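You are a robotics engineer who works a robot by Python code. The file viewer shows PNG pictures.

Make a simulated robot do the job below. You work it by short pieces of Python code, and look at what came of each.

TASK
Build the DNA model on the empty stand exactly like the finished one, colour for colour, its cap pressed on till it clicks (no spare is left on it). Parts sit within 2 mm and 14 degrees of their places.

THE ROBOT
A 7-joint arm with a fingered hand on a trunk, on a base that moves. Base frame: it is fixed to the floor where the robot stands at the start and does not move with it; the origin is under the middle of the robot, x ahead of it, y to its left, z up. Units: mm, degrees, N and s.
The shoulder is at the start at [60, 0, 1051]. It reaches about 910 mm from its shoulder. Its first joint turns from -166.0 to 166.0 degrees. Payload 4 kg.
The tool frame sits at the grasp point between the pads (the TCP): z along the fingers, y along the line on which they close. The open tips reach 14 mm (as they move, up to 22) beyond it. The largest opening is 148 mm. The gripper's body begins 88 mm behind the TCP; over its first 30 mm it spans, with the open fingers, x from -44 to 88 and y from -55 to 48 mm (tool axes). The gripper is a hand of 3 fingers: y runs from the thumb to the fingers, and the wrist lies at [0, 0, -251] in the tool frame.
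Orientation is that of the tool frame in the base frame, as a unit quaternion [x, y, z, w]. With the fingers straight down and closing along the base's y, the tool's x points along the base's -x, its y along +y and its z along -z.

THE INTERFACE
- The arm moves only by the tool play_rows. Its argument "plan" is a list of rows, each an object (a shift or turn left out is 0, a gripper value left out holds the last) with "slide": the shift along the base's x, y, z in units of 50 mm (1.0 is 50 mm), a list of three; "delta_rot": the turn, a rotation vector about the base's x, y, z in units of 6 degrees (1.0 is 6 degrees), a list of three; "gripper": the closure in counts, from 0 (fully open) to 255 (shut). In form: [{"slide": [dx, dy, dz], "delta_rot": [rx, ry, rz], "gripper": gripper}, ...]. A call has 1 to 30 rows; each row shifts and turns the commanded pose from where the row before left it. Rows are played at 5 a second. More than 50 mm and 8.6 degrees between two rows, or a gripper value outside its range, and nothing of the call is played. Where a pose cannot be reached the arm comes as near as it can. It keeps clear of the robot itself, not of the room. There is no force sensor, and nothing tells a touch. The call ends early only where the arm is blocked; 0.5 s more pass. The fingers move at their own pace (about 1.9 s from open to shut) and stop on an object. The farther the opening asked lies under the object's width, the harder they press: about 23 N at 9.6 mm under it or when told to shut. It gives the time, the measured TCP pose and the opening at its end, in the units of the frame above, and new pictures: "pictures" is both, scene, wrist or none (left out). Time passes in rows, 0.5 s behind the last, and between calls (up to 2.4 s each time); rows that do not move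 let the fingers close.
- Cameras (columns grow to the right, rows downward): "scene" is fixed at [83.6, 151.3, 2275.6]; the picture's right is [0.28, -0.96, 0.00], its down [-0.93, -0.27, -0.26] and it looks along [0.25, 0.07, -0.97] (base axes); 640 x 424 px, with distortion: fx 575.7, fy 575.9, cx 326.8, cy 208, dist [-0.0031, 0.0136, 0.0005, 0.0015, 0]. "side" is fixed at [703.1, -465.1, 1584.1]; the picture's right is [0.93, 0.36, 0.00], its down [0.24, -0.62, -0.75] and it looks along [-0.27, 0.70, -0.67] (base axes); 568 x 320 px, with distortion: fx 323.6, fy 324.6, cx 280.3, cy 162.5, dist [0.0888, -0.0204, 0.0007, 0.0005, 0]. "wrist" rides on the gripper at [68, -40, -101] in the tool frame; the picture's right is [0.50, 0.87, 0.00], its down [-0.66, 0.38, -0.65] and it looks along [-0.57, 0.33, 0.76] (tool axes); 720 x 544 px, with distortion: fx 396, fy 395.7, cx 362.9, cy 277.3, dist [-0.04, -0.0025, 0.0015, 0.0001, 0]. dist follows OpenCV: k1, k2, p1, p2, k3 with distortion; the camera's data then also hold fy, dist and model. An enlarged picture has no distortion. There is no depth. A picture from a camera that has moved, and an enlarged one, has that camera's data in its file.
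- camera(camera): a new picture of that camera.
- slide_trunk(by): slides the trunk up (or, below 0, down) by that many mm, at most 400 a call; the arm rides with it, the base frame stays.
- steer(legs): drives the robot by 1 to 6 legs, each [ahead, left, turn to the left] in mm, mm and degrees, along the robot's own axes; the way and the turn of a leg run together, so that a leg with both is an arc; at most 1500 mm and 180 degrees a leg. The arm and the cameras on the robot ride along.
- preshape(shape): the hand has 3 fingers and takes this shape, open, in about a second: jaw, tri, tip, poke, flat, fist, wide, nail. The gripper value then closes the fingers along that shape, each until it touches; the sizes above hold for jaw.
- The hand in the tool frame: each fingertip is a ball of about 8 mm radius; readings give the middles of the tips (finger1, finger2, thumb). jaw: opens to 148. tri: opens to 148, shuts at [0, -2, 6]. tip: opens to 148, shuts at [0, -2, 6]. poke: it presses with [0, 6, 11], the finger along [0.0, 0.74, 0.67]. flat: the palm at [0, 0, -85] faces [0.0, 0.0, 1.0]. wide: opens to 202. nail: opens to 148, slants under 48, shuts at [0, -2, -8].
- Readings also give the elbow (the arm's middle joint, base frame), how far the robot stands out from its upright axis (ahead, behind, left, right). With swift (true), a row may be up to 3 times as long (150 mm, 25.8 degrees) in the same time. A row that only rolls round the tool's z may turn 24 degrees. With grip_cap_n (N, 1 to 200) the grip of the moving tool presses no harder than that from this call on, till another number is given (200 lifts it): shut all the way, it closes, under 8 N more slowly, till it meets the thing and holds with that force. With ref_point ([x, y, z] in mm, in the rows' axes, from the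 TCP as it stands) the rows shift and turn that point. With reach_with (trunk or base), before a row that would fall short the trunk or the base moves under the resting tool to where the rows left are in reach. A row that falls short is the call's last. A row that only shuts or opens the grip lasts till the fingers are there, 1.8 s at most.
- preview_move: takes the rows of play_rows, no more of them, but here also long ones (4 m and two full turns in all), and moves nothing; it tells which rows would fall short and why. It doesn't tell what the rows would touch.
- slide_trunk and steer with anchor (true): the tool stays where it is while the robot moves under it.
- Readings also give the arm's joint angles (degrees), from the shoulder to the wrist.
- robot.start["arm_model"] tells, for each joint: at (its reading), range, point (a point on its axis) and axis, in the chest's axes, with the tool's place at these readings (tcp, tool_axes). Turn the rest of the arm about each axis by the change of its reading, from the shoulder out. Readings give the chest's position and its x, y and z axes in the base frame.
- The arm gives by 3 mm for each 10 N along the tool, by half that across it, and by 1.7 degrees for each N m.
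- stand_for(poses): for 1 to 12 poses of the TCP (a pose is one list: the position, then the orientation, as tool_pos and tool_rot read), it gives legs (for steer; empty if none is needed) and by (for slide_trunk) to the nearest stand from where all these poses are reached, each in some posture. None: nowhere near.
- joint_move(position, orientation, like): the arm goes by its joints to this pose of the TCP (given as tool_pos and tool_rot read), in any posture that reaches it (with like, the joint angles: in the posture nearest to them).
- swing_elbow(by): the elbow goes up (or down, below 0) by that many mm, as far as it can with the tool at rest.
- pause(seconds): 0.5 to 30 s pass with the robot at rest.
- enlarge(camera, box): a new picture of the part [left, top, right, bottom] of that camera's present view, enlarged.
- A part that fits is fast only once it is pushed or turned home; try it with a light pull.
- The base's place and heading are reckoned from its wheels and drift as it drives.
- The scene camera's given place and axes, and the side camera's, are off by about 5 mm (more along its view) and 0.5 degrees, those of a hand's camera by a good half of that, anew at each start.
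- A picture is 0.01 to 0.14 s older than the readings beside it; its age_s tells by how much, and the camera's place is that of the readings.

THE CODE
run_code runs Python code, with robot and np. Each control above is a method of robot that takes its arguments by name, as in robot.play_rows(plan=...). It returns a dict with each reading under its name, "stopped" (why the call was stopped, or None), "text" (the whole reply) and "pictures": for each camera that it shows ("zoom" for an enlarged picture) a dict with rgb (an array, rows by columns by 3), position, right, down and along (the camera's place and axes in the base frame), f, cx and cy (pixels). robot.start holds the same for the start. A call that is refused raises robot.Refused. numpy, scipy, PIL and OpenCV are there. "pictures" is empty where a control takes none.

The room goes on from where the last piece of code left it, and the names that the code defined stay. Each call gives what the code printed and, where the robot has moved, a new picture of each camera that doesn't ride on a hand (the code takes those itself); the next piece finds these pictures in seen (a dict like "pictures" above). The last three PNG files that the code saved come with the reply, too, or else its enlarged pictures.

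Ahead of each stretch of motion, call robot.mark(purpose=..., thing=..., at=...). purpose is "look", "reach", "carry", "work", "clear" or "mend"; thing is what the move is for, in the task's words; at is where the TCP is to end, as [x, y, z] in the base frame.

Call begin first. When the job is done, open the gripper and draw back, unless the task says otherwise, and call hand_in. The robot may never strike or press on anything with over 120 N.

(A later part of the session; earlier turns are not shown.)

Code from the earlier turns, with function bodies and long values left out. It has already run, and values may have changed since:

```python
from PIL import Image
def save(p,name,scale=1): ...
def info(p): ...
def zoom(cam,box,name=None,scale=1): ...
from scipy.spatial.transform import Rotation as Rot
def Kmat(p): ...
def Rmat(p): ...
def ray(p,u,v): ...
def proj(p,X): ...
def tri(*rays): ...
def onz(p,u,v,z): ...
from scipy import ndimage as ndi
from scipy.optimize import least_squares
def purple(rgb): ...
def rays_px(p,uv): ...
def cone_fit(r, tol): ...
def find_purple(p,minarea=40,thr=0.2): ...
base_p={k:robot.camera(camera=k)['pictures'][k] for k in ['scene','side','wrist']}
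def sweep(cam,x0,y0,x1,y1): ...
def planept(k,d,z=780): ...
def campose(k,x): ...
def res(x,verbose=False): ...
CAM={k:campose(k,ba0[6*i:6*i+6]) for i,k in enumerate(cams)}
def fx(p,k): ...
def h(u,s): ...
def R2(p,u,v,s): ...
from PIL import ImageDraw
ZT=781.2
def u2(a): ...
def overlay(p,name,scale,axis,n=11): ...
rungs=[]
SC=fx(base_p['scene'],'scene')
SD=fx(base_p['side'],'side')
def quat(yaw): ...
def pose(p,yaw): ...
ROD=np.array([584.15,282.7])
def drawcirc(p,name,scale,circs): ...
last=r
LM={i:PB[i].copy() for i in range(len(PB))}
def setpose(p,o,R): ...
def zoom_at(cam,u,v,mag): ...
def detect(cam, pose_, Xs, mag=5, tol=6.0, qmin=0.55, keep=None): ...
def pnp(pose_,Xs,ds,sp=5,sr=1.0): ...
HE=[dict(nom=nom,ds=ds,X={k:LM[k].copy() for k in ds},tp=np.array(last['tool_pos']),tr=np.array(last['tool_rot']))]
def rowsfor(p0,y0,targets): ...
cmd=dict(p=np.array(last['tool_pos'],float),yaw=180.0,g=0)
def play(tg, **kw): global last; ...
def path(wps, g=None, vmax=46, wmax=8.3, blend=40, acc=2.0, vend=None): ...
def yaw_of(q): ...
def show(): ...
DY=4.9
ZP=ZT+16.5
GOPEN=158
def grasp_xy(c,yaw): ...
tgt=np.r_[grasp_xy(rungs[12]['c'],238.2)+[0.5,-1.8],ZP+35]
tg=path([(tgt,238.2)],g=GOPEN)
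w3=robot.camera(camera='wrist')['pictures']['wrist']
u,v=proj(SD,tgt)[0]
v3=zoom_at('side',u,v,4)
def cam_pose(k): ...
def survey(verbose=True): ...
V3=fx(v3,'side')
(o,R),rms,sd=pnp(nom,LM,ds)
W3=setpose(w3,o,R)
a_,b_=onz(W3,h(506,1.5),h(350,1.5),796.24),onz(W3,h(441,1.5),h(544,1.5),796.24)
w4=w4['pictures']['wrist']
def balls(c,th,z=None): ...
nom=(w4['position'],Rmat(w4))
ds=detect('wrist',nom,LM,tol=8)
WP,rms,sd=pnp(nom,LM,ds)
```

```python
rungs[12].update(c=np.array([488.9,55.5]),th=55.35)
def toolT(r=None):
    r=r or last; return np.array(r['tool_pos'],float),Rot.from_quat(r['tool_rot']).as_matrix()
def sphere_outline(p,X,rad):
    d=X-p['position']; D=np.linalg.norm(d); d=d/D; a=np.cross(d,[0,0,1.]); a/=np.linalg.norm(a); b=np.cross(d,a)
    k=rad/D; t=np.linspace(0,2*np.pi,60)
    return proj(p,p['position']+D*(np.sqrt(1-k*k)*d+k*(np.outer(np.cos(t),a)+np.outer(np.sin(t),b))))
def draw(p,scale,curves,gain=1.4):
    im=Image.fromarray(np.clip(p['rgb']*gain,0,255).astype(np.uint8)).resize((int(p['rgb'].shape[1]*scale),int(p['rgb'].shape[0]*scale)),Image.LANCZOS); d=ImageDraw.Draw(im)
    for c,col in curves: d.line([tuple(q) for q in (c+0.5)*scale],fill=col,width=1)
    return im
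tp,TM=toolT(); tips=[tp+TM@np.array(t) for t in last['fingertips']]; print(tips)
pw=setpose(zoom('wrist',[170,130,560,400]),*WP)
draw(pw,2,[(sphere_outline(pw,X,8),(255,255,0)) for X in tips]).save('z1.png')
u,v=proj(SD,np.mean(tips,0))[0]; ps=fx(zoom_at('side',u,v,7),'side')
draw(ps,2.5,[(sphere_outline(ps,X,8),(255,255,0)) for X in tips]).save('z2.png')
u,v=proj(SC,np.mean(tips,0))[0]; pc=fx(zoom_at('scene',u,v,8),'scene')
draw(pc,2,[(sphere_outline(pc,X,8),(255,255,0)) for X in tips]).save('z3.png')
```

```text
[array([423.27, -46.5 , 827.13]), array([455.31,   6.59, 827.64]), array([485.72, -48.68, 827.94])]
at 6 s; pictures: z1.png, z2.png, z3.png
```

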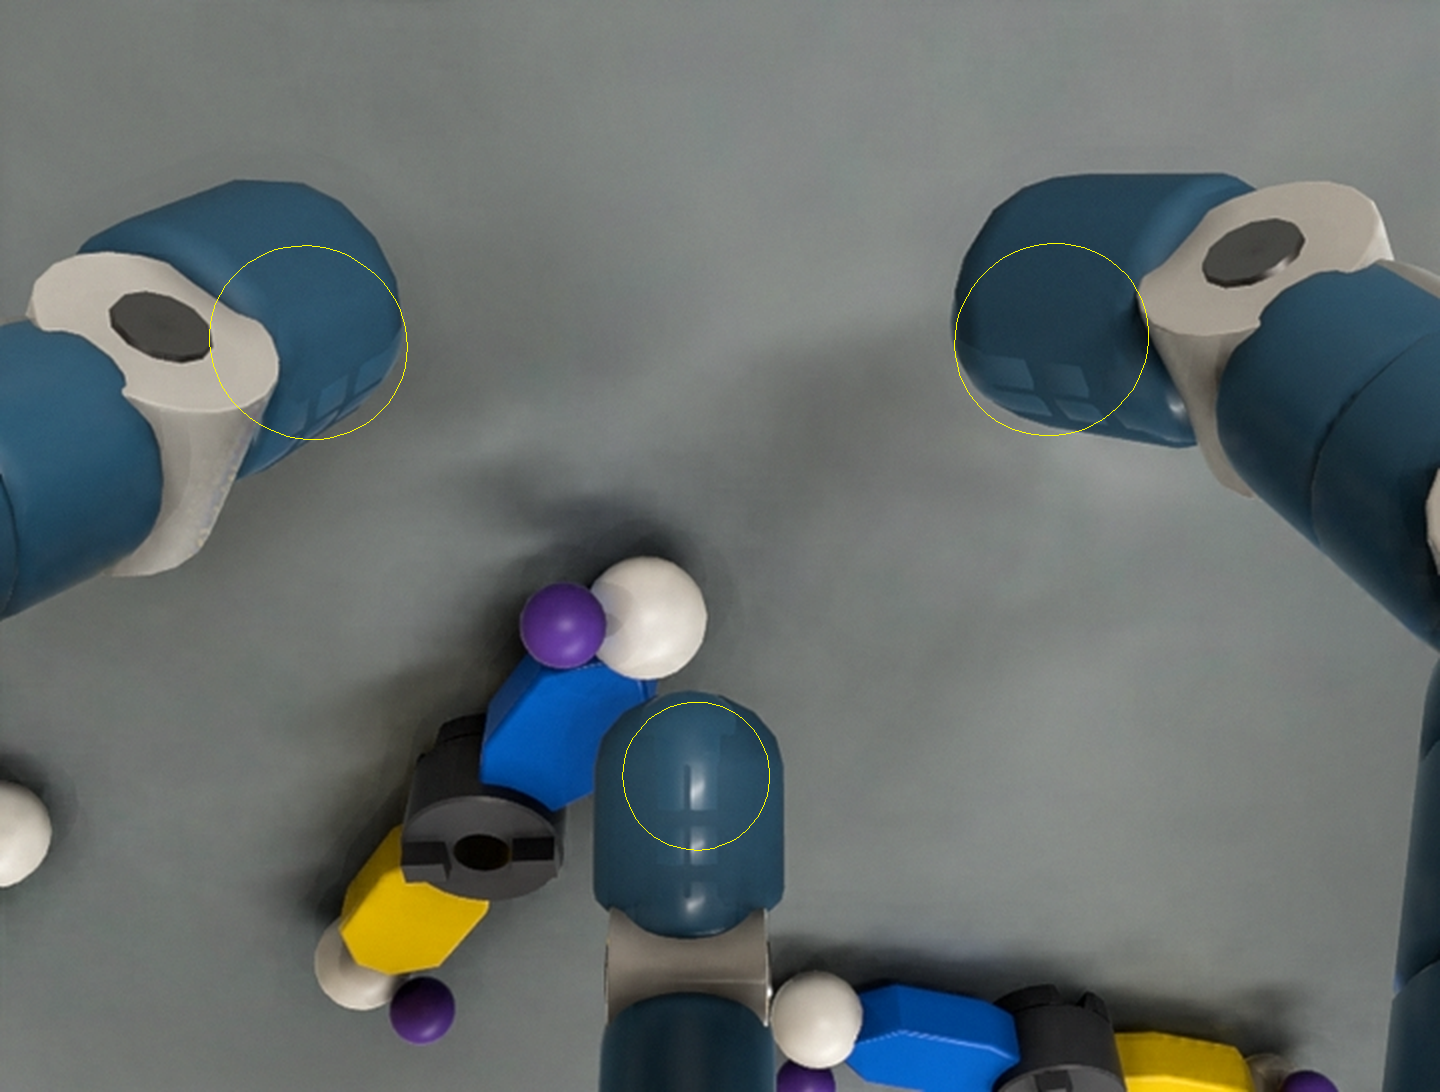

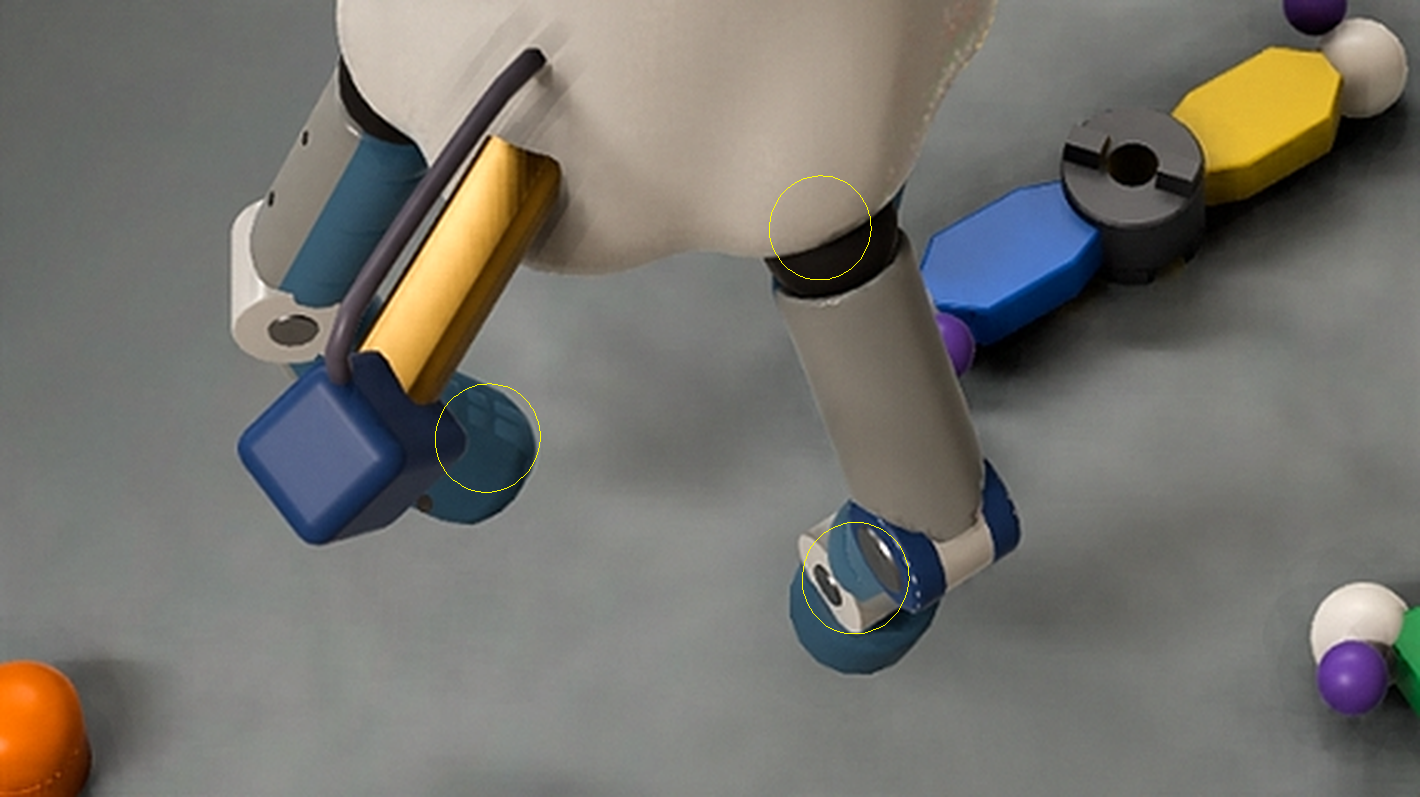

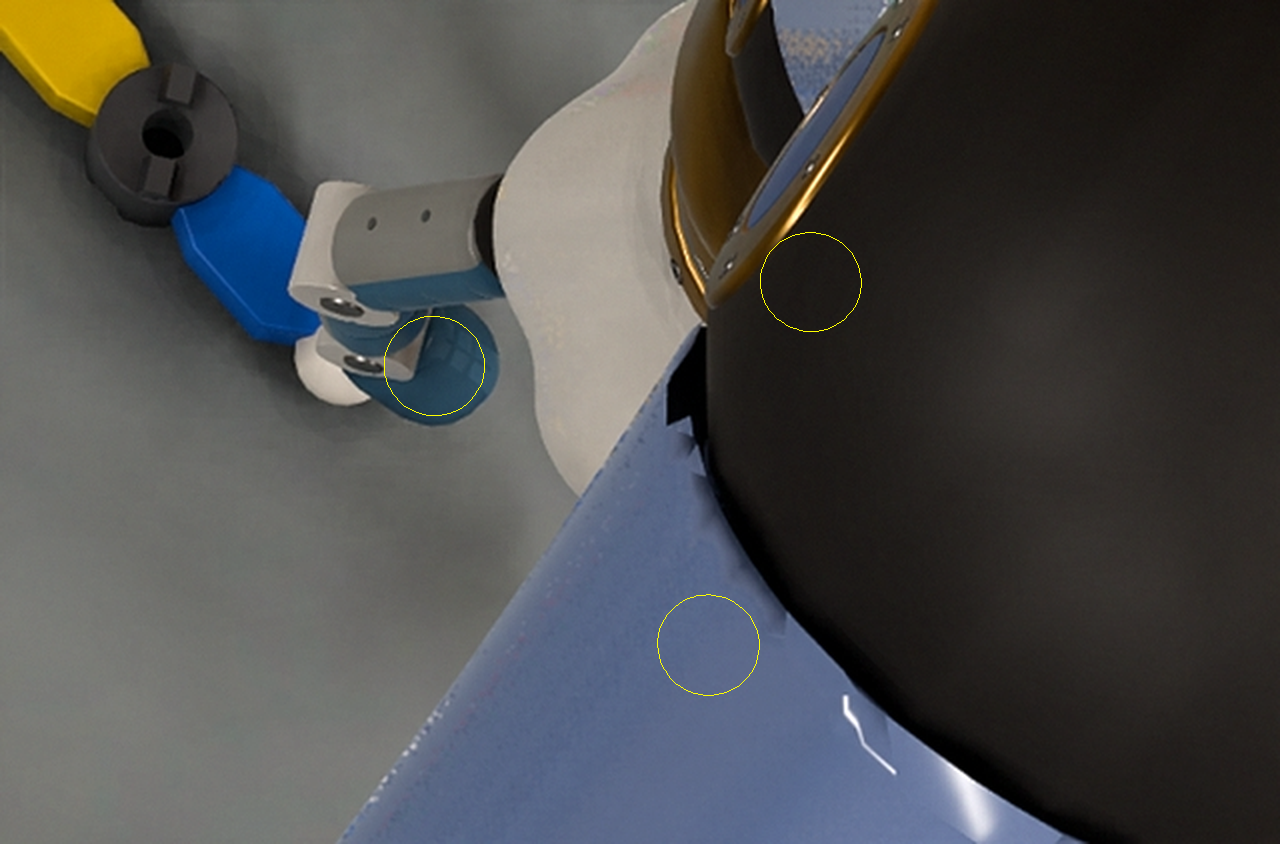

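```python
sil=[(pw,2,2,[(240,180),(303,184),(350,212),(385,258),(399,300),(400,345),(380,385),(330,425),(150,215),(270,462)]),
(pw,2,0,[(1180,173),(1100,174),(1040,180),(1000,205),(965,265),(951,320),(960,365),(1000,408),(1060,430),(1150,444)]),
(pw,2,1,[(594,850),(595,770),(610,735),(650,700),(690,692),(735,703),(770,738),(784,770),(784,850)]),
(ps,2.5,0,[(470,378),(505,392),(528,415),(535,450),(525,485),(500,515),(465,524),(430,518)]),
(ps,2.5,2,[(790,605),(797,640),(825,665),(862,674),(900,662),(925,635),(938,605)]),
(pc,2,1,[(470,305),(492,330),(499,365),(490,395),(465,418),(435,426),(400,418),(370,398)])]
def line_seg_dist(o,r,a,b):
    t=np.linspace(0,1,200)[:,None]; X=a+(b-a)*t-o; return np.linalg.norm(X-np.outer(X@r,r),axis=1).min()
def f(x):
    off=np.r_[x[0],x[1],0]; out=[]
    for p,s_,i,pts in sil:
        rad=np.r_[u2([30,150,270][i]),0]; c=np.array(last['fingertips'][i])+rad*x[2]+[0,0,x[3]]
        ax=rad*np.sin(np.radians(x[5]))+np.array([0,0,-1])*np.cos(np.radians(x[5]))
        a=tp+off+TM@c; b=a+TM@ax*16
        for u,v in pts:
            o,r=ray(p,h(u,s_),h(v,s_)); out.append(line_seg_dist(o,r,a,b)-x[4])
    return np.array(out)
s=least_squares(f,[0,0,1,0,10,30.],diff_step=None,loss='soft_l1',f_scale=0.3); print(s.x,f(s.x))
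```

```text
[ 0.3  -2.32  2.54 -0.55 10.41 25.06] [-0.15  0.03 -0.05 -0.07  0.09  0.42  0.27  0.09 -0.78  0.26  1.69  0.12  0.32  0.21 -0.35  0.14  0.38  0.06 -0.96 -3.43  0.03  0.23 -0.17 -0.52 -0.81 -0.81
 -0.79 -0.39 -0.64 -2.22 -0.19  0.28  0.17  0.14  0.63  0.45  0.75  0.03  0.4  -0.01 -0.05  0.14 -0.43 -1.49 -0.12  0.27  0.01 -0.02 -0.15 -0.12  0.11  1.12]
at 6 s; pictures: none, as the robot has not moved
```

```python
def rung_T(c,th,z=ZT): return np.r_[np.array(c)[:2],z],Rot.from_euler('z',th,degrees=True).as_matrix()
def rung_wire(p,T,zp=(3.5,13.5),hw=9.25):
    o,M=T; W=lambda X: proj(p,o+np.array(X,float)@M.T); cs=[]; t=np.linspace(0,2*np.pi,60)
    for r_,z in ((12,0),(12,17),(4.3,17)): cs.append((W(np.c_[r_*np.cos(t),r_*np.sin(t),np.full(60,z)]),(255,255,0)))
    for sg in (1,-1):
        for z in zp: cs.append((W([[sg*x,y,z] for x,y in ((11,6.3),(17,hw),(34,hw),(40.5,3.5),(40.5,-3.5),(34,-hw),(17,-hw),(11,-6.3))]),(0,255,255)))
        cs.append((sphere_outline(p,o+M@[sg*46.7,0,8.5],8),(255,0,0)))
        cs.append((sphere_outline(p,o+M@np.r_[sg*46.02*u2(14.2),15.04],5.47),(255,0,0)))
    return cs
T=rung_T(rungs[12]['c'],rungs[12]['th'])
u,v=proj(setpose(base_p['wrist'],*WP),T[0]+[0,0,9])[0]; pw2=setpose(zoom_at('wrist',u,v,3.6),*WP)
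draw(pw2,2,rung_wire(pw2,T)).save('z1.png')
u,v=proj(SD,np.r_[rungs[11]['c'],790])[0]; ps2=fx(zoom_at('side',u,v,10),'side')
draw(ps2,2.5,rung_wire(ps2,rung_T(rungs[11]['c'],rungs[11]['th']))).save('z2.png')
u,v=proj(setpose(base_p['wrist'],*WP),np.r_[ROD,813])[0]; pw3=setpose(zoom_at('wrist',u,v,7),*WP)
draw(pw3,1.5,[],gain=2.5).save('z3.png')
```

```text
at 6 s; pictures: z1.png, z2.png, z3.png
```

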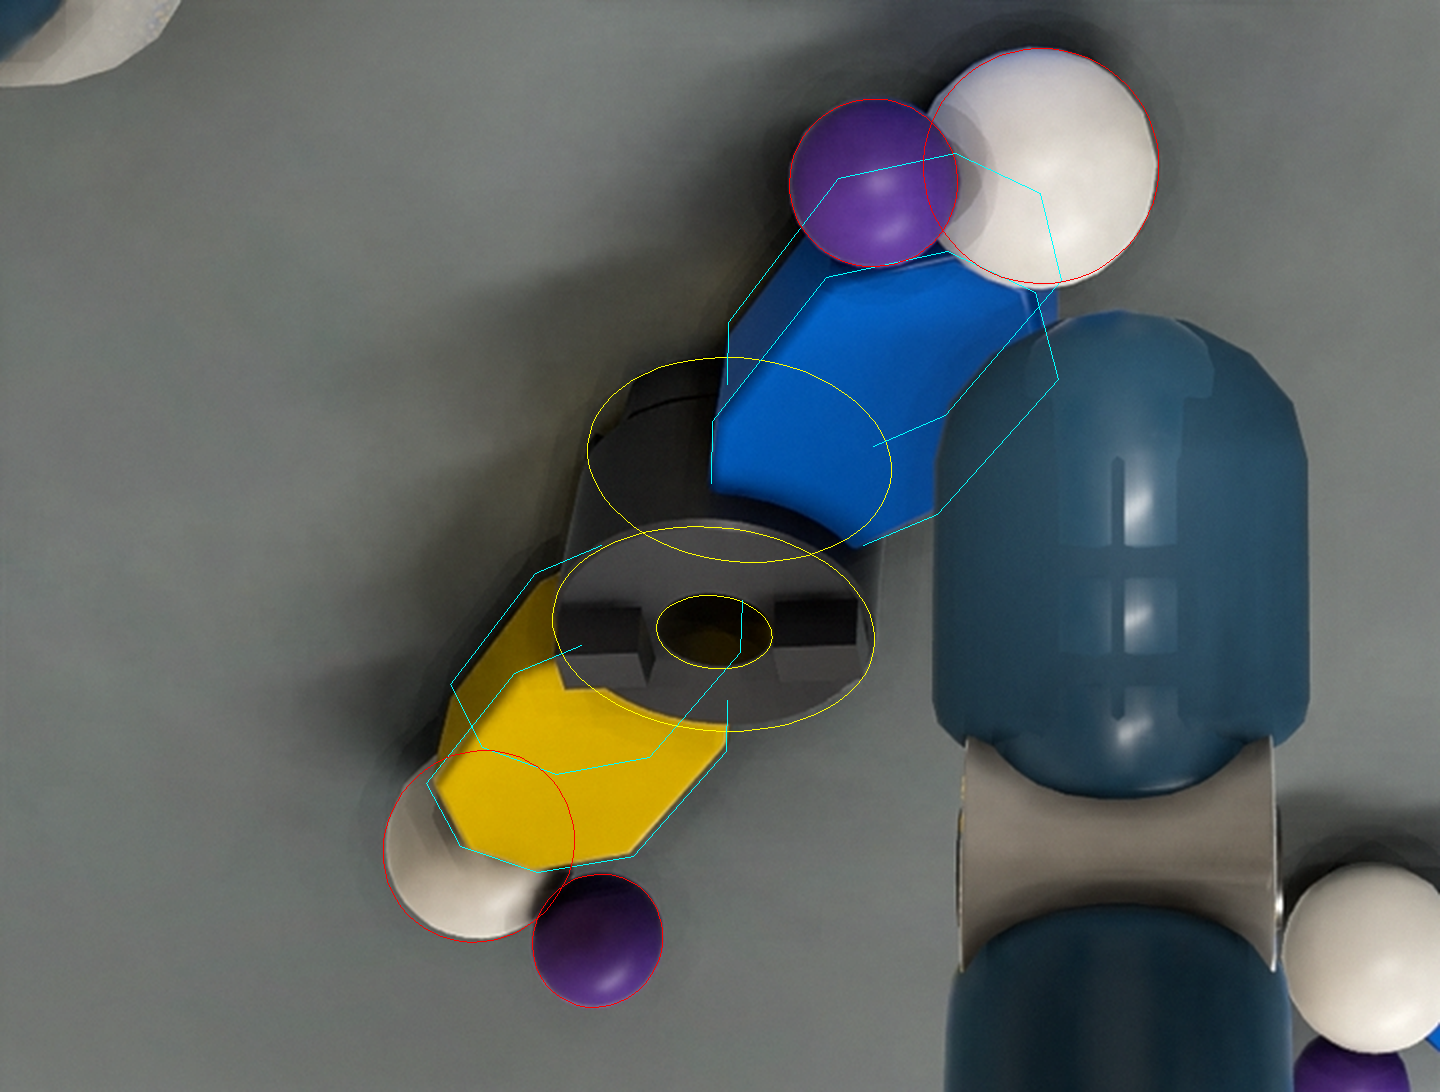

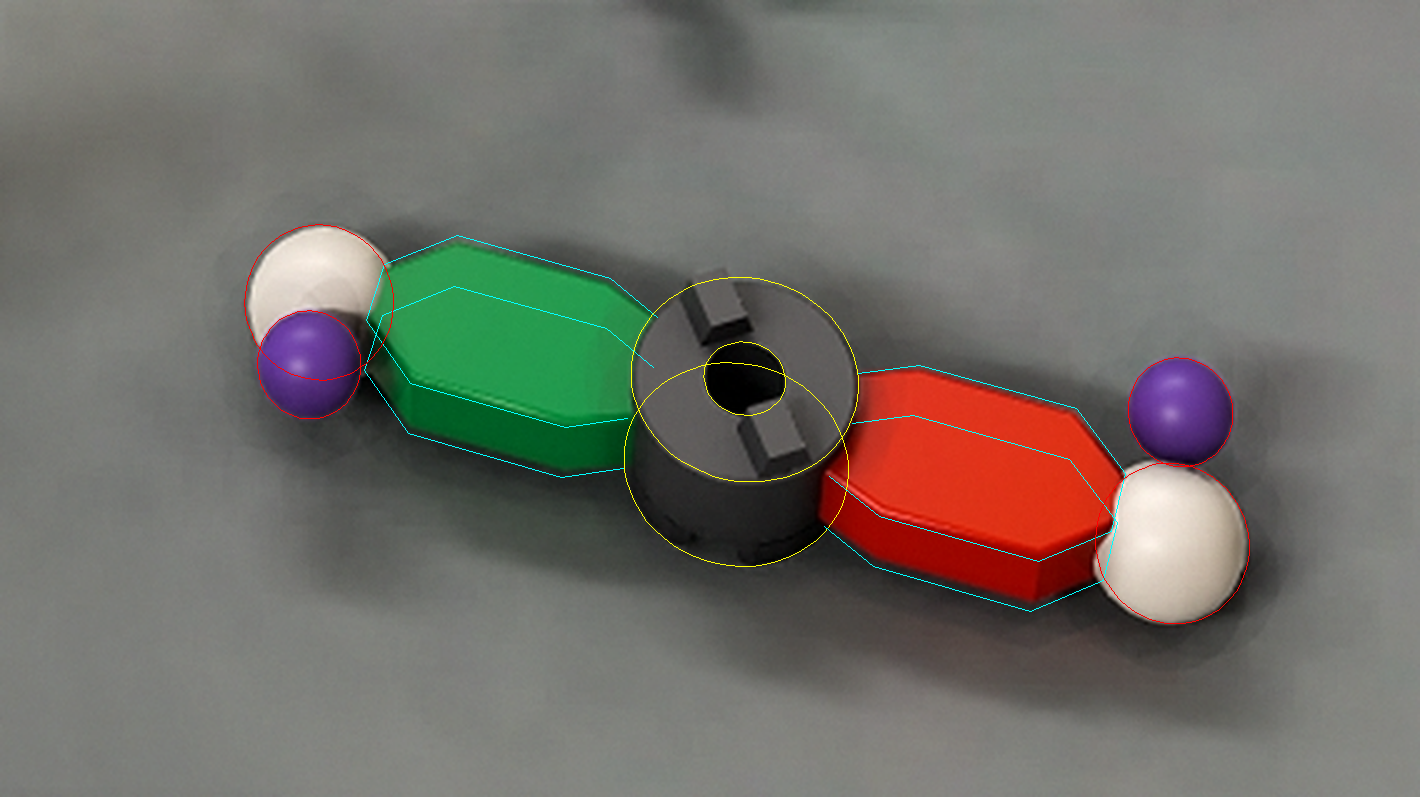

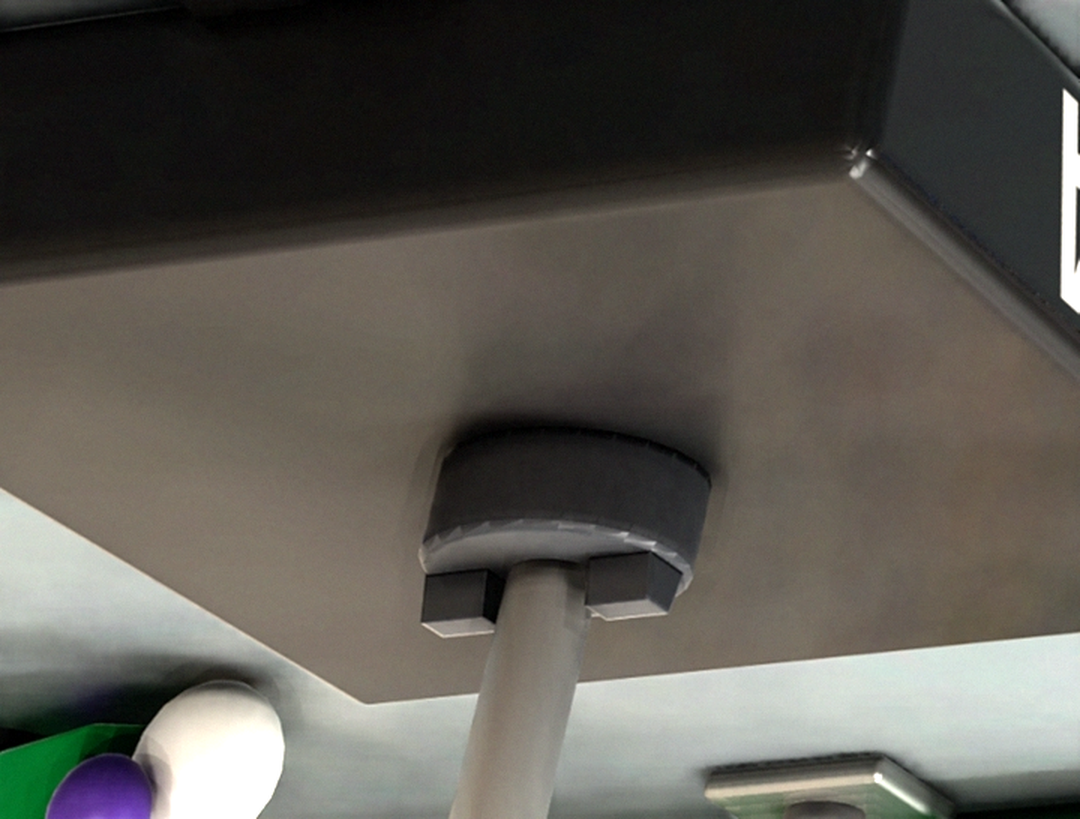

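```python
YOFF=np.array([0.3,-2.3,0.0])     # world = reading + YOFF (z kept as read)
HEo=TM.T@(WP[0]-(tp+YOFF)); HER=WP[1]@TM
print(HEo,HER)
def wrist_pred():
    tp,TM=toolT(); return tp+YOFF+TM@HEo, HER@TM.T
def tool_from(WP):
    TM=WP[1].T@HER; return WP[0]-TM@HEo,TM
def locate(verbose=True,extra=None):
    # wrist camera against the landmarks
    pr=wrist_pred(); L=dict(LM); L.update(extra or {})
    ds=detect('wrist',pr,L,tol=5)
    WP,rms,sd=pnp(pr,L,ds,sp=0.6,sr=0.12)
    tw,Mw=tool_from(WP); tp,TM=toolT()
    if verbose: print('landmarks',list(ds),'rms %.3f'%rms,'sd',sd,'\n tool world',tw,'-read',tw-tp,'-cmd',tw-cmd['p'],'rot',np.degrees(Rot.from_matrix(Mw@TM.T).as_rotvec()))
    return WP,tw,Mw,ds,L
def rung_on_table(i,WP,cams_=('wrist','side')):
    g=rungs[i]; Xs=balls(g['c'],g['th']); got={'a':[],'b':[]}
    for cam in cams_:
        ps=WP if cam=='wrist' else CAM[cam]
        for k,d in detect(cam,ps,Xs,tol=8).items():
            r=ps[1].T@d['c']; got[k].append(ps[0]+r*(Xs[k][2]-ps[0][2])/r[2])
    print(' rung',i,{k:[np.round(x[:2]-Xs[k][:2],2).tolist() for x in v] for k,v in got.items()})
    return got,Xs
DX=1.0; GOPEN=170; ZP=ZT+17.0
def grasp_xy(c,yaw): return np.array(c)[:2]+DY*u2(yaw-90)+DX*u2(yaw)
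off=tp+YOFF-cmd['p']   # world - cmd
print(off)
yaw=rungs[12]['th']+180
tgt=np.r_[grasp_xy(rungs[12]['c'],yaw),ZP+30]-off
robot.mark(purpose='reach',thing='yellow-blue rung for level 1',at=[float(tgt[0]),float(tgt[1]),ZP])
play(path([(tgt,yaw)],g=GOPEN)); show()
WP,tw,Mw,ds,L=locate()
got,Xs=rung_on_table(12,WP)
w=robot.camera(camera='wrist')['pictures']['wrist']; save(w,'z1.png')
```

```text
[ 69.24 -37.66 -99.66] [[ 0.5   0.87 -0.  ]
 [-0.66  0.38 -0.65]
 [-0.56  0.33  0.76]]
[-0.59 -2.8   1.  ]
t 7.5 cmd [484.89  60.27 827.2 ] 235.35 read [485.3, 62.0, 827.0] -124.46 tilt [ 0.05 -0.1 ] w 48.3 tips [[28.1, 16.6, 6.7], [-28.1, 15.3, 6.3], [0.1, -32.6, 6.2]] J [6.6, 37.0, 4.8, 126.2, -10.1, 17.1, -138.6] trunk [-566.0, 24.0]
landmarks [3, 12, 10, 21, 23] rms 0.019 sd [0.12 0.08 0.13 0.02 0.02 0.01] 
 tool world [484.55  59.68 828.24] -read [-0.75 -2.32  1.24] -cmd [-0.34 -0.59  1.04] rot [ 0.01 -0.01  0.02]
 rung 12 {'a': [[-0.01, -0.04]], 'b': [[-0.12, 0.01], [-0.11, 0.02]]}
at 7 s; pictures: scene, side, z1.png
```

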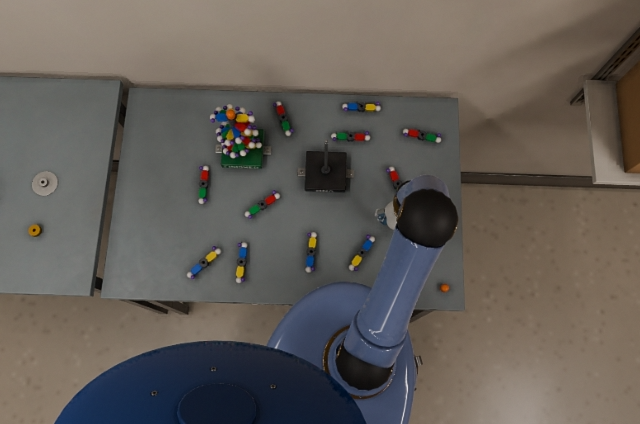

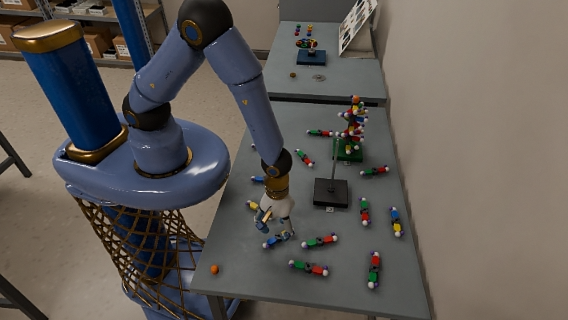

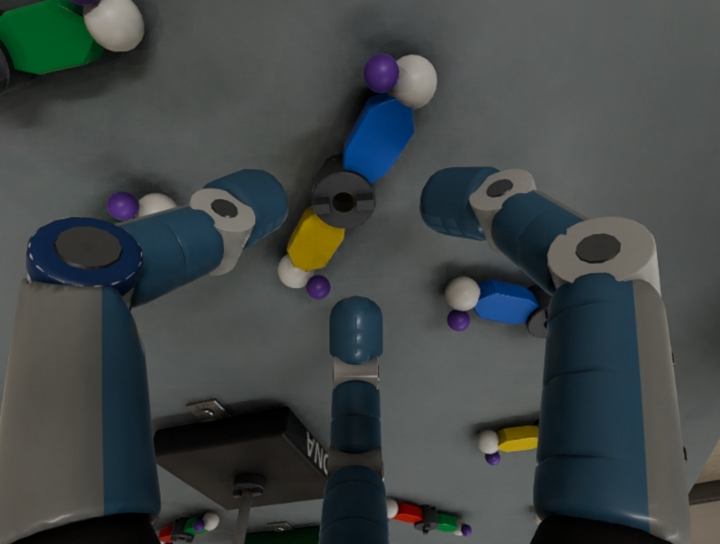

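```python
off=tw-cmd['p']; goal=np.r_[grasp_xy(rungs[12]['c'],yaw),ZP]
play(path([(goal-off,yaw)],vmax=14,acc=1.0)); show(); print(goal)
WP,tw,Mw,ds,L=locate()
got,Xs=rung_on_table(12,WP)
pw=setpose(zoom('wrist',[170,60,560,360]),*WP); draw(pw,1.5,[]).save('z1.png')
u,v=proj(SD,goal)[0]; ps=fx(zoom_at('side',u,v,7),'side'); draw(ps,2,[]).save('z2.png')
```

```text
t 8.7 cmd [484.64  58.05 797.16] 235.35 read [484.6, 58.3, 797.8] -124.46 tilt [-0.1  -0.05] w 48.6 tips [[28.1, 16.6, 6.7], [-28.1, 15.3, 6.3], [0.1, -32.6, 6.2]] J [6.3, 42.3, 3.8, 124.9, -11.3, 13.0, -138.1] trunk [-566.0, 24.0]
[484.3   57.46 798.2 ]
landmarks [12, 14, 23] rms 0.016 sd [0.24 0.19 0.27 0.04 0.08 0.04] 
 tool world [484.69  56.57 797.54] -read [ 0.09 -1.73 -0.26] -cmd [ 0.05 -1.49  0.38] rot [ 0.01 -0.12  0.07]
 rung 12 {'a': [[0.07, -0.08], [0.29, 0.21]], 'b': [[-0.01, -0.01], [-0.11, 0.02]]}
at 9 s; pictures: scene, side, z1.png, z2.png
```

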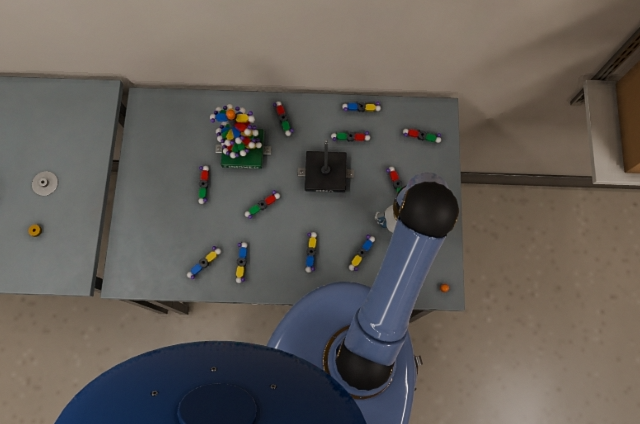

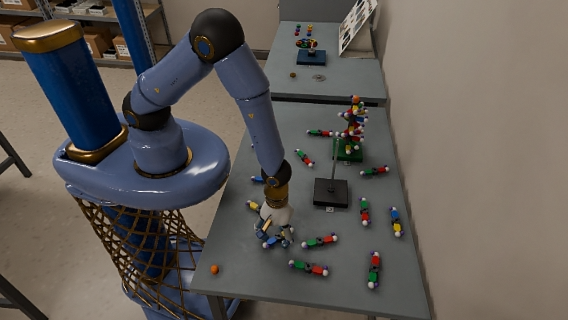

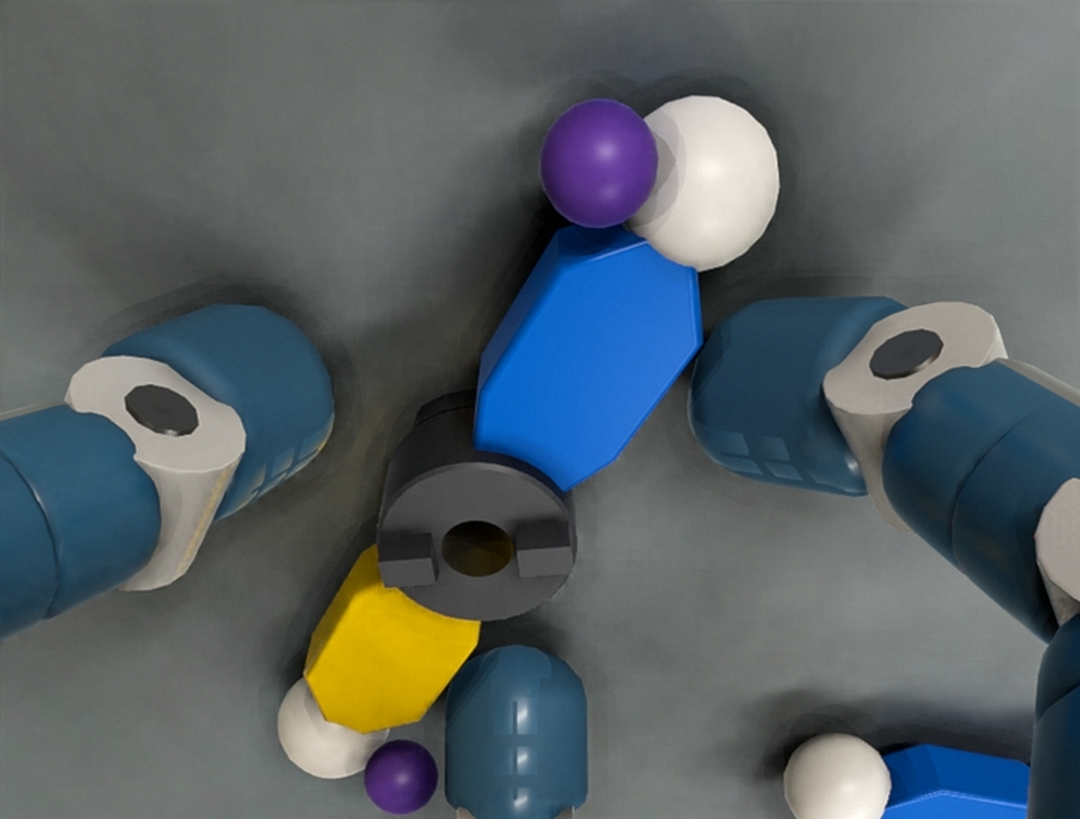

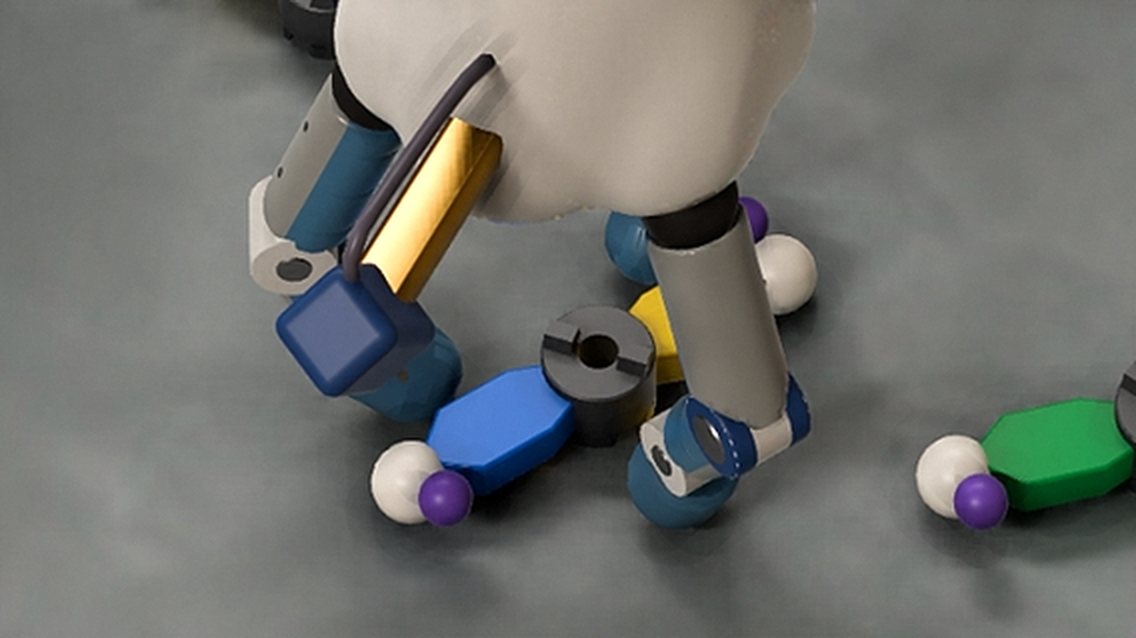

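```python
play([(cmd['p'],cmd['yaw'],255)],grip_cap_n=10); show(); print(last['text'])
WP,tw,Mw,ds,L=locate()
got,Xs=rung_on_table(12,WP)
pw=setpose(zoom('wrist',[170,60,560,360]),*WP); draw(pw,1.5,rung_wire(pw,rung_T(rungs[12]['c'],rungs[12]['th']),hw=8.6)).save('z1.png')
u,v=proj(SD,goal)[0]; ps=fx(zoom_at('side',u,v,7),'side'); draw(ps,2,[]).save('z2.png')
```

```text
t 10.0 cmd [484.64  58.05 797.16] 235.35 read [484.6, 58.1, 797.8] -124.46 tilt [ 0.05 -0.1 ] w 27.9 tips [[16.5, 9.8, 6.0], [-17.9, 11.1, 6.1], [-0.1, -24.2, 6.6]] J [6.2, 42.3, 3.7, 125.0, -11.3, 13.0, -138.1] trunk [-566.0, 24.0]
t: 10.0
tool_pos: [484.6, 58.1, 797.8]
tool_rot: [-0.466, 0.885, -0.001, 0.0]
grip_width: 27.9
shape: jaw
fingertips: [[16.5, 9.8, 6.0], [-17.9, 11.1, 6.1], [-0.1, -24.2, 6.6]]
joint angles: [6.2, 42.3, 3.7, 125.0, -11.3, 13.0, -138.1]
elbow: [376.5, 49.1, 1354.7]
joints allow a turn about the tool's z of: [360.0, -90.0]
trunk travel left (down, up): [-566.0, 24.0]
robot x, y, heading: [66.7, 75.1, -0.1]
stands out: [481.0, 340.0, 337.0, 318.0]
chest position: [64.5, 75.8, 1129.9]
chest axes: [[1.0, 0.0001, -0.0001], [-0.0001, 1.0, -0.0001], [0.0001, 0.0001, 1.0]]
landmarks [12, 14, 23] rms 0.012 sd [0.22 0.18 0.26 0.04 0.07 0.04] 
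 tool world [484.68  56.47 797.58] -read [ 0.08 -1.63 -0.22] -cmd [ 0.04 -1.58  0.42] rot [ 0.05 -0.02  0.06]
 rung 12 {'a': [[1.83, 0.91], [1.5, -0.13]], 'b': [[3.44, 0.24], [1.01, -0.61]]}
at 10 s; pictures: scene, side, z1.png, z2.png
```

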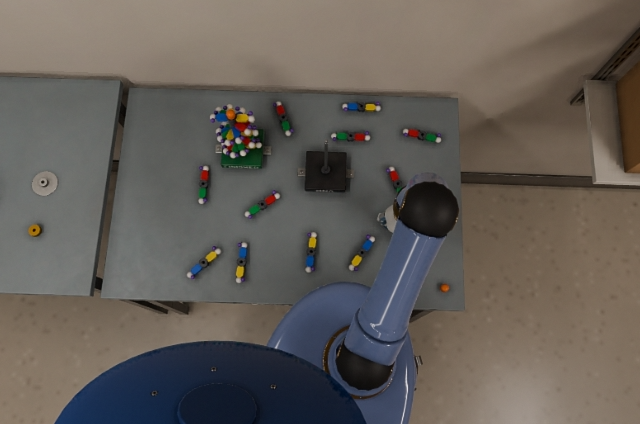

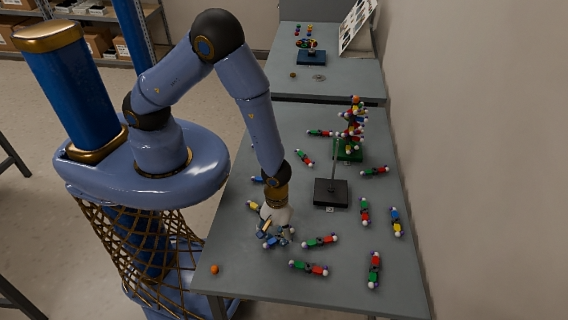

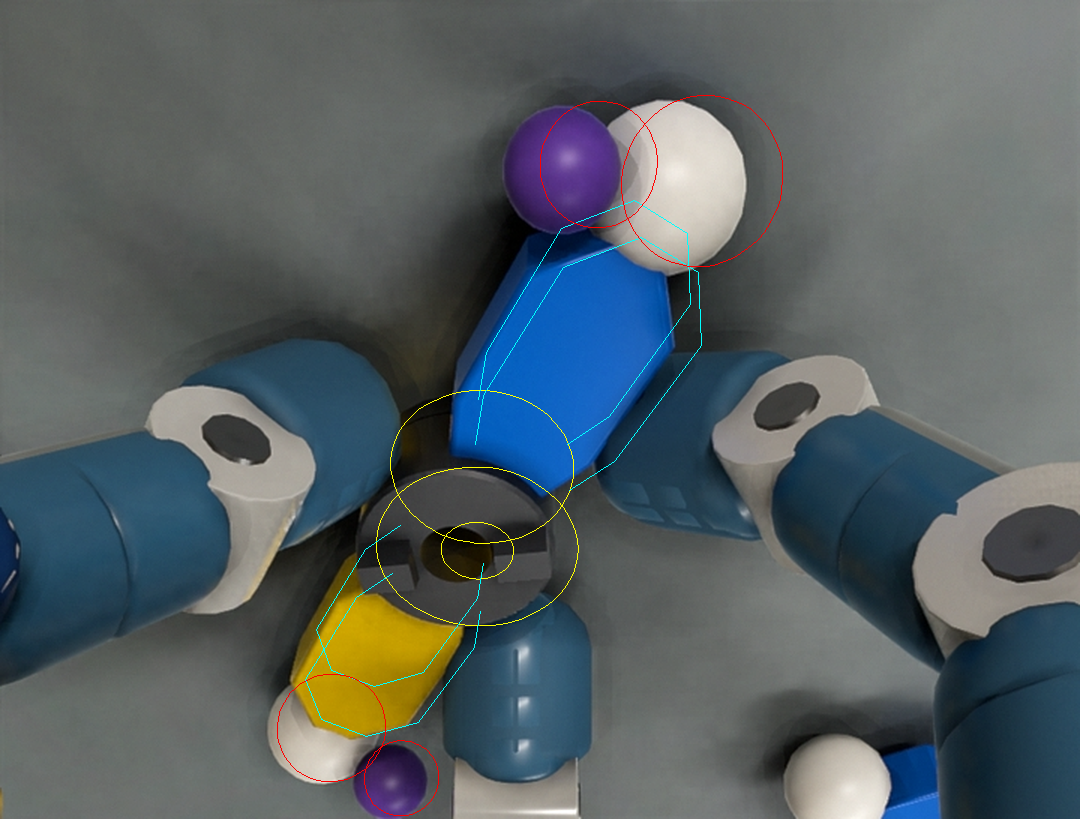

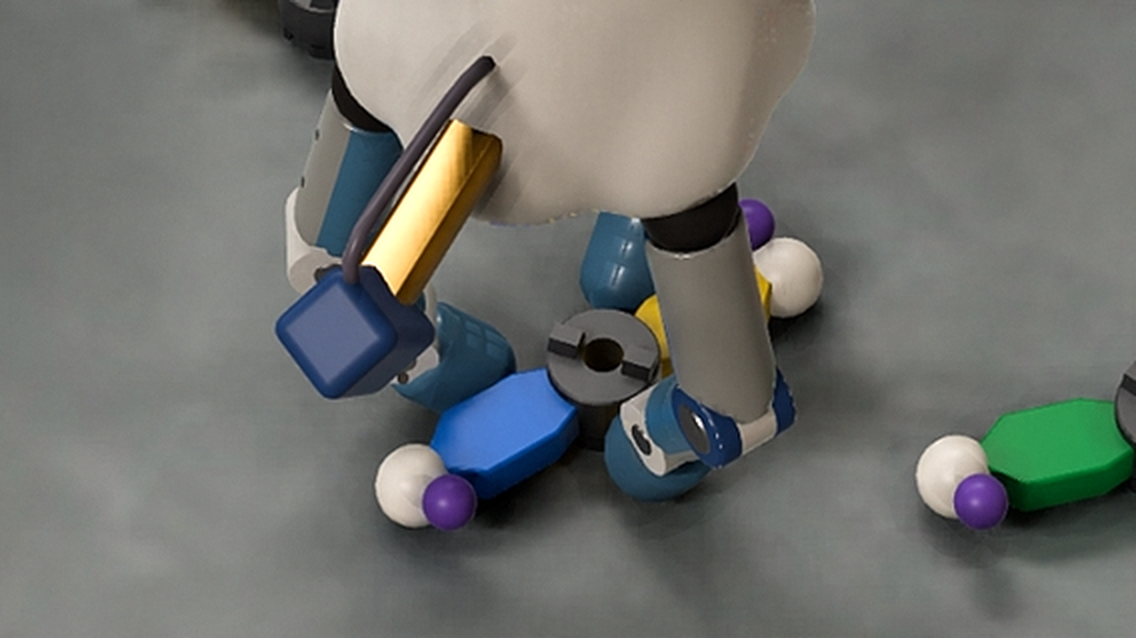

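```python
MB={'a':np.r_[46.02*u2(14.2),15.04],'b':np.r_[-46.02*u2(14.2),15.04],'A':np.array([46.7,0,8.5]),'B':np.array([-46.7,0,8.5])}
RAD={'a':5.47,'b':5.47,'A':7.95,'B':7.95}
def white_fit(p,X,rad=7.95,search=3.5):
    # p: enlarged picture with world pose; X predicted centre. returns detection in camera axes
    R=Rmat(p); c0=R@(X-p['position']); D=np.linalg.norm(c0); c0=c0/D
    im=ndi.gaussian_filter(p['rgb'].astype(float),(0.8,0.8,0)); H,W=im.shape[:2]; K=Kmat(p)
    q=0
    for it,se in enumerate((search,1.0)):
        a=np.cross(c0,[0,1.,0]); a/=np.linalg.norm(a); b=np.cross(c0,a)
        t=np.arange(rad-se,rad+se,0.25*D/p['f']); E=[]
        for ang in np.linspace(0,2*np.pi,120,endpoint=False):
            k=(t/D)[:,None]; r=np.sqrt(1-k*k)*c0+k*(np.cos(ang)*a+np.sin(ang)*b); uv=(r/r[:,2:])@K.T
            if uv[:,0].min()<1 or uv[:,1].min()<1 or uv[:,0].max()>W-2 or uv[:,1].max()>H-2: continue
            col=np.stack([ndi.map_coordinates(im[...,k_],[uv[:,1],uv[:,0]],order=1) for k_ in range(3)],1)
            v=col.min(1); g=-np.gradient(v); 
            ins=np.roll(col,10,0); ins[:10]=col[0]; sat=(ins.max(1)-ins.min(1))/(ins.max(1)+10)
            g=g*(sat<0.3); j=np.argmax(g)
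            if g[j]<0.6 or j<2 or j>len(t)-3: continue
            lo,hi=max(0,j-4),min(len(t),j+5); w=np.maximum(g[lo:hi],0)**3; rr=(r[lo:hi]*w[:,None]).sum(0); E.append(rr/np.linalg.norm(rr))
        if len(E)<25: return None
        E=np.array(E); c,al,q=cone_fit(E,max(0.7/p['f'],0.14/D)); q*=len(E)/120
        if abs(np.sin(al)*D-rad)>0.6: return None
        c0=c
    return dict(c=c,al=al,q=q)
def observe(T,poses,mags={'wrist':4,'side':6,'scene':6},keep=None,tol=6):
    # T=(origin,M) predicted pose of a rung; poses: cam -> (o,R). returns list of (cam pose, key, detection)
    obs=[]
    for cam,ps in poses.items():
        bp=setpose(base_p[cam],*ps); H,W=bp['rgb'].shape[:2]; p=None
        groups=(('a','A'),('b','B')) if cam=='wrist' else (('a','A','b','B'),)
        for gr in groups:
            Xc=np.mean([T[0]+T[1]@MB[k] for k in gr],0); u,v=proj(bp,Xc)[0]
            m=min(mags[cam],max(2,70/(5.5/np.linalg.norm(Xc-ps[0])*bp['f'])*0.8))
            p=setpose(zoom_at(cam,u,v,m),*ps)
            if keep is not None: keep.append((cam,p))
            pd=find_purple(p); shift={}
            for k in gr:
                X=T[0]+T[1]@MB[k]; c=ps[1]@(X-ps[0]); D=np.linalg.norm(c); c/=D
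                if k in 'ab':
                    cand=[(np.linalg.norm(d['c']-c)*D,d) for d in pd if d['q']>0.45 and abs(np.sin(d['al'])*D-5.47)<0.45]
                    if cand:
                        e,d=min(cand,key=lambda t:t[0])
                        if e<tol: obs.append((cam,ps,k,d)); shift[k.upper()]=ps[1].T@(d['c']-c)*D
                else:
                    d=white_fit(p,X+shift.get(k,0),search=2.0 if k in shift else 3.5)
                    if d and d['q']>0.3: obs.append((cam,ps,k,d))
    return obs
def fit_rung(T,obs,sp=5,sr=6,verbose=True):
    def P(x): return T[0]+x[:3],Rot.from_rotvec(np.radians(x[3:])).as_matrix()@T[1]
    def f(x,raw=False):
        o,M=P(x); r=[]
        for cam,ps,k,d in obs:
            v=ps[1]@(o+M@MB[k]-ps[0]); D=np.linalg.norm(v); e=(v/D-d['c'])*D
            sg={'wrist':0.07,'side':0.12,'scene':0.12}[cam]*(1 if k in 'ab' else 1.3)/min(1,d['q']+0.25)
            r+= [(cam,k,round(d['q'],2),round(float(np.linalg.norm(e)),2))] if raw else list(e/sg)
        return r if raw else np.r_[r,x[:3]/sp,x[3:]/sr]
    s=least_squares(f,np.zeros(6),loss='soft_l1'); sd=np.sqrt(np.diag(np.linalg.inv(s.jac.T@s.jac)))
    o,M=P(s.x)
    if verbose: print(' fit',f(s.x,True),'\n  sd',sd); prT((o,M))
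    return (o,M)
def prT(T):
    o,M=T; th=np.degrees(np.arctan2(M[1,0],M[0,0])); n=M[:,2]
    print('  bottom',o,'yaw %.2f'%th,'lean xy',np.degrees(n[:2]),'lean along/across %.2f %.2f'%(np.degrees(n[:2]@u2(th)),np.degrees(n[:2]@u2(th+90))))
# check on a rung that lies free, then the held one
T11=fit_rung(rung_T(rungs[11]['c'],rungs[11]['th']),observe(rung_T(rungs[11]['c'],rungs[11]['th']),{'side':CAM['side']}))
T0=rung_T(rungs[12]['c'],rungs[12]['th'])
ob=observe(T0,{'wrist':WP,'side':CAM['side']}); T1=fit_rung(T0,ob)
draw(pw,1.5,rung_wire(pw,T1,hw=8.6)).save('z1.png')
```

```text
fit [('side', 'a', np.float64(0.96), 0.13), ('side', 'A', np.float64(0.8), 0.43), ('side', 'b', np.float64(0.74), 0.01), ('side', 'B', np.float64(0.53), 0.01)] 
  sd [0.38 1.06 1.8  1.13 0.95 0.59]
  bottom [598.77  -4.22 778.98] yaw 1.98 lean xy [-3.21  1.26] lean along/across -3.16 1.37
 fit [('wrist', 'a', np.float64(1.0), 0.09), ('wrist', 'A', np.float64(0.53), 0.01), ('wrist', 'b', np.float64(1.0), 0.19), ('wrist', 'B', np.float64(0.64), 1.14), ('side', 'a', np.float64(0.65), 0.58), ('side', 'A', np.float64(0.72), 1.04), ('side', 'b', np.float64(0.9), 2.16), ('side', 'B', np.float64(0.67), 1.2)] 
  sd [0.2  0.49 0.7  0.57 0.72 0.08]
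  bottom [490.44  55.4  782.4 ] yaw 56.58 lean xy [ 3.78 -0.51] lean along/across 1.66 -3.44
at 10 s; pictures: z1.png
```

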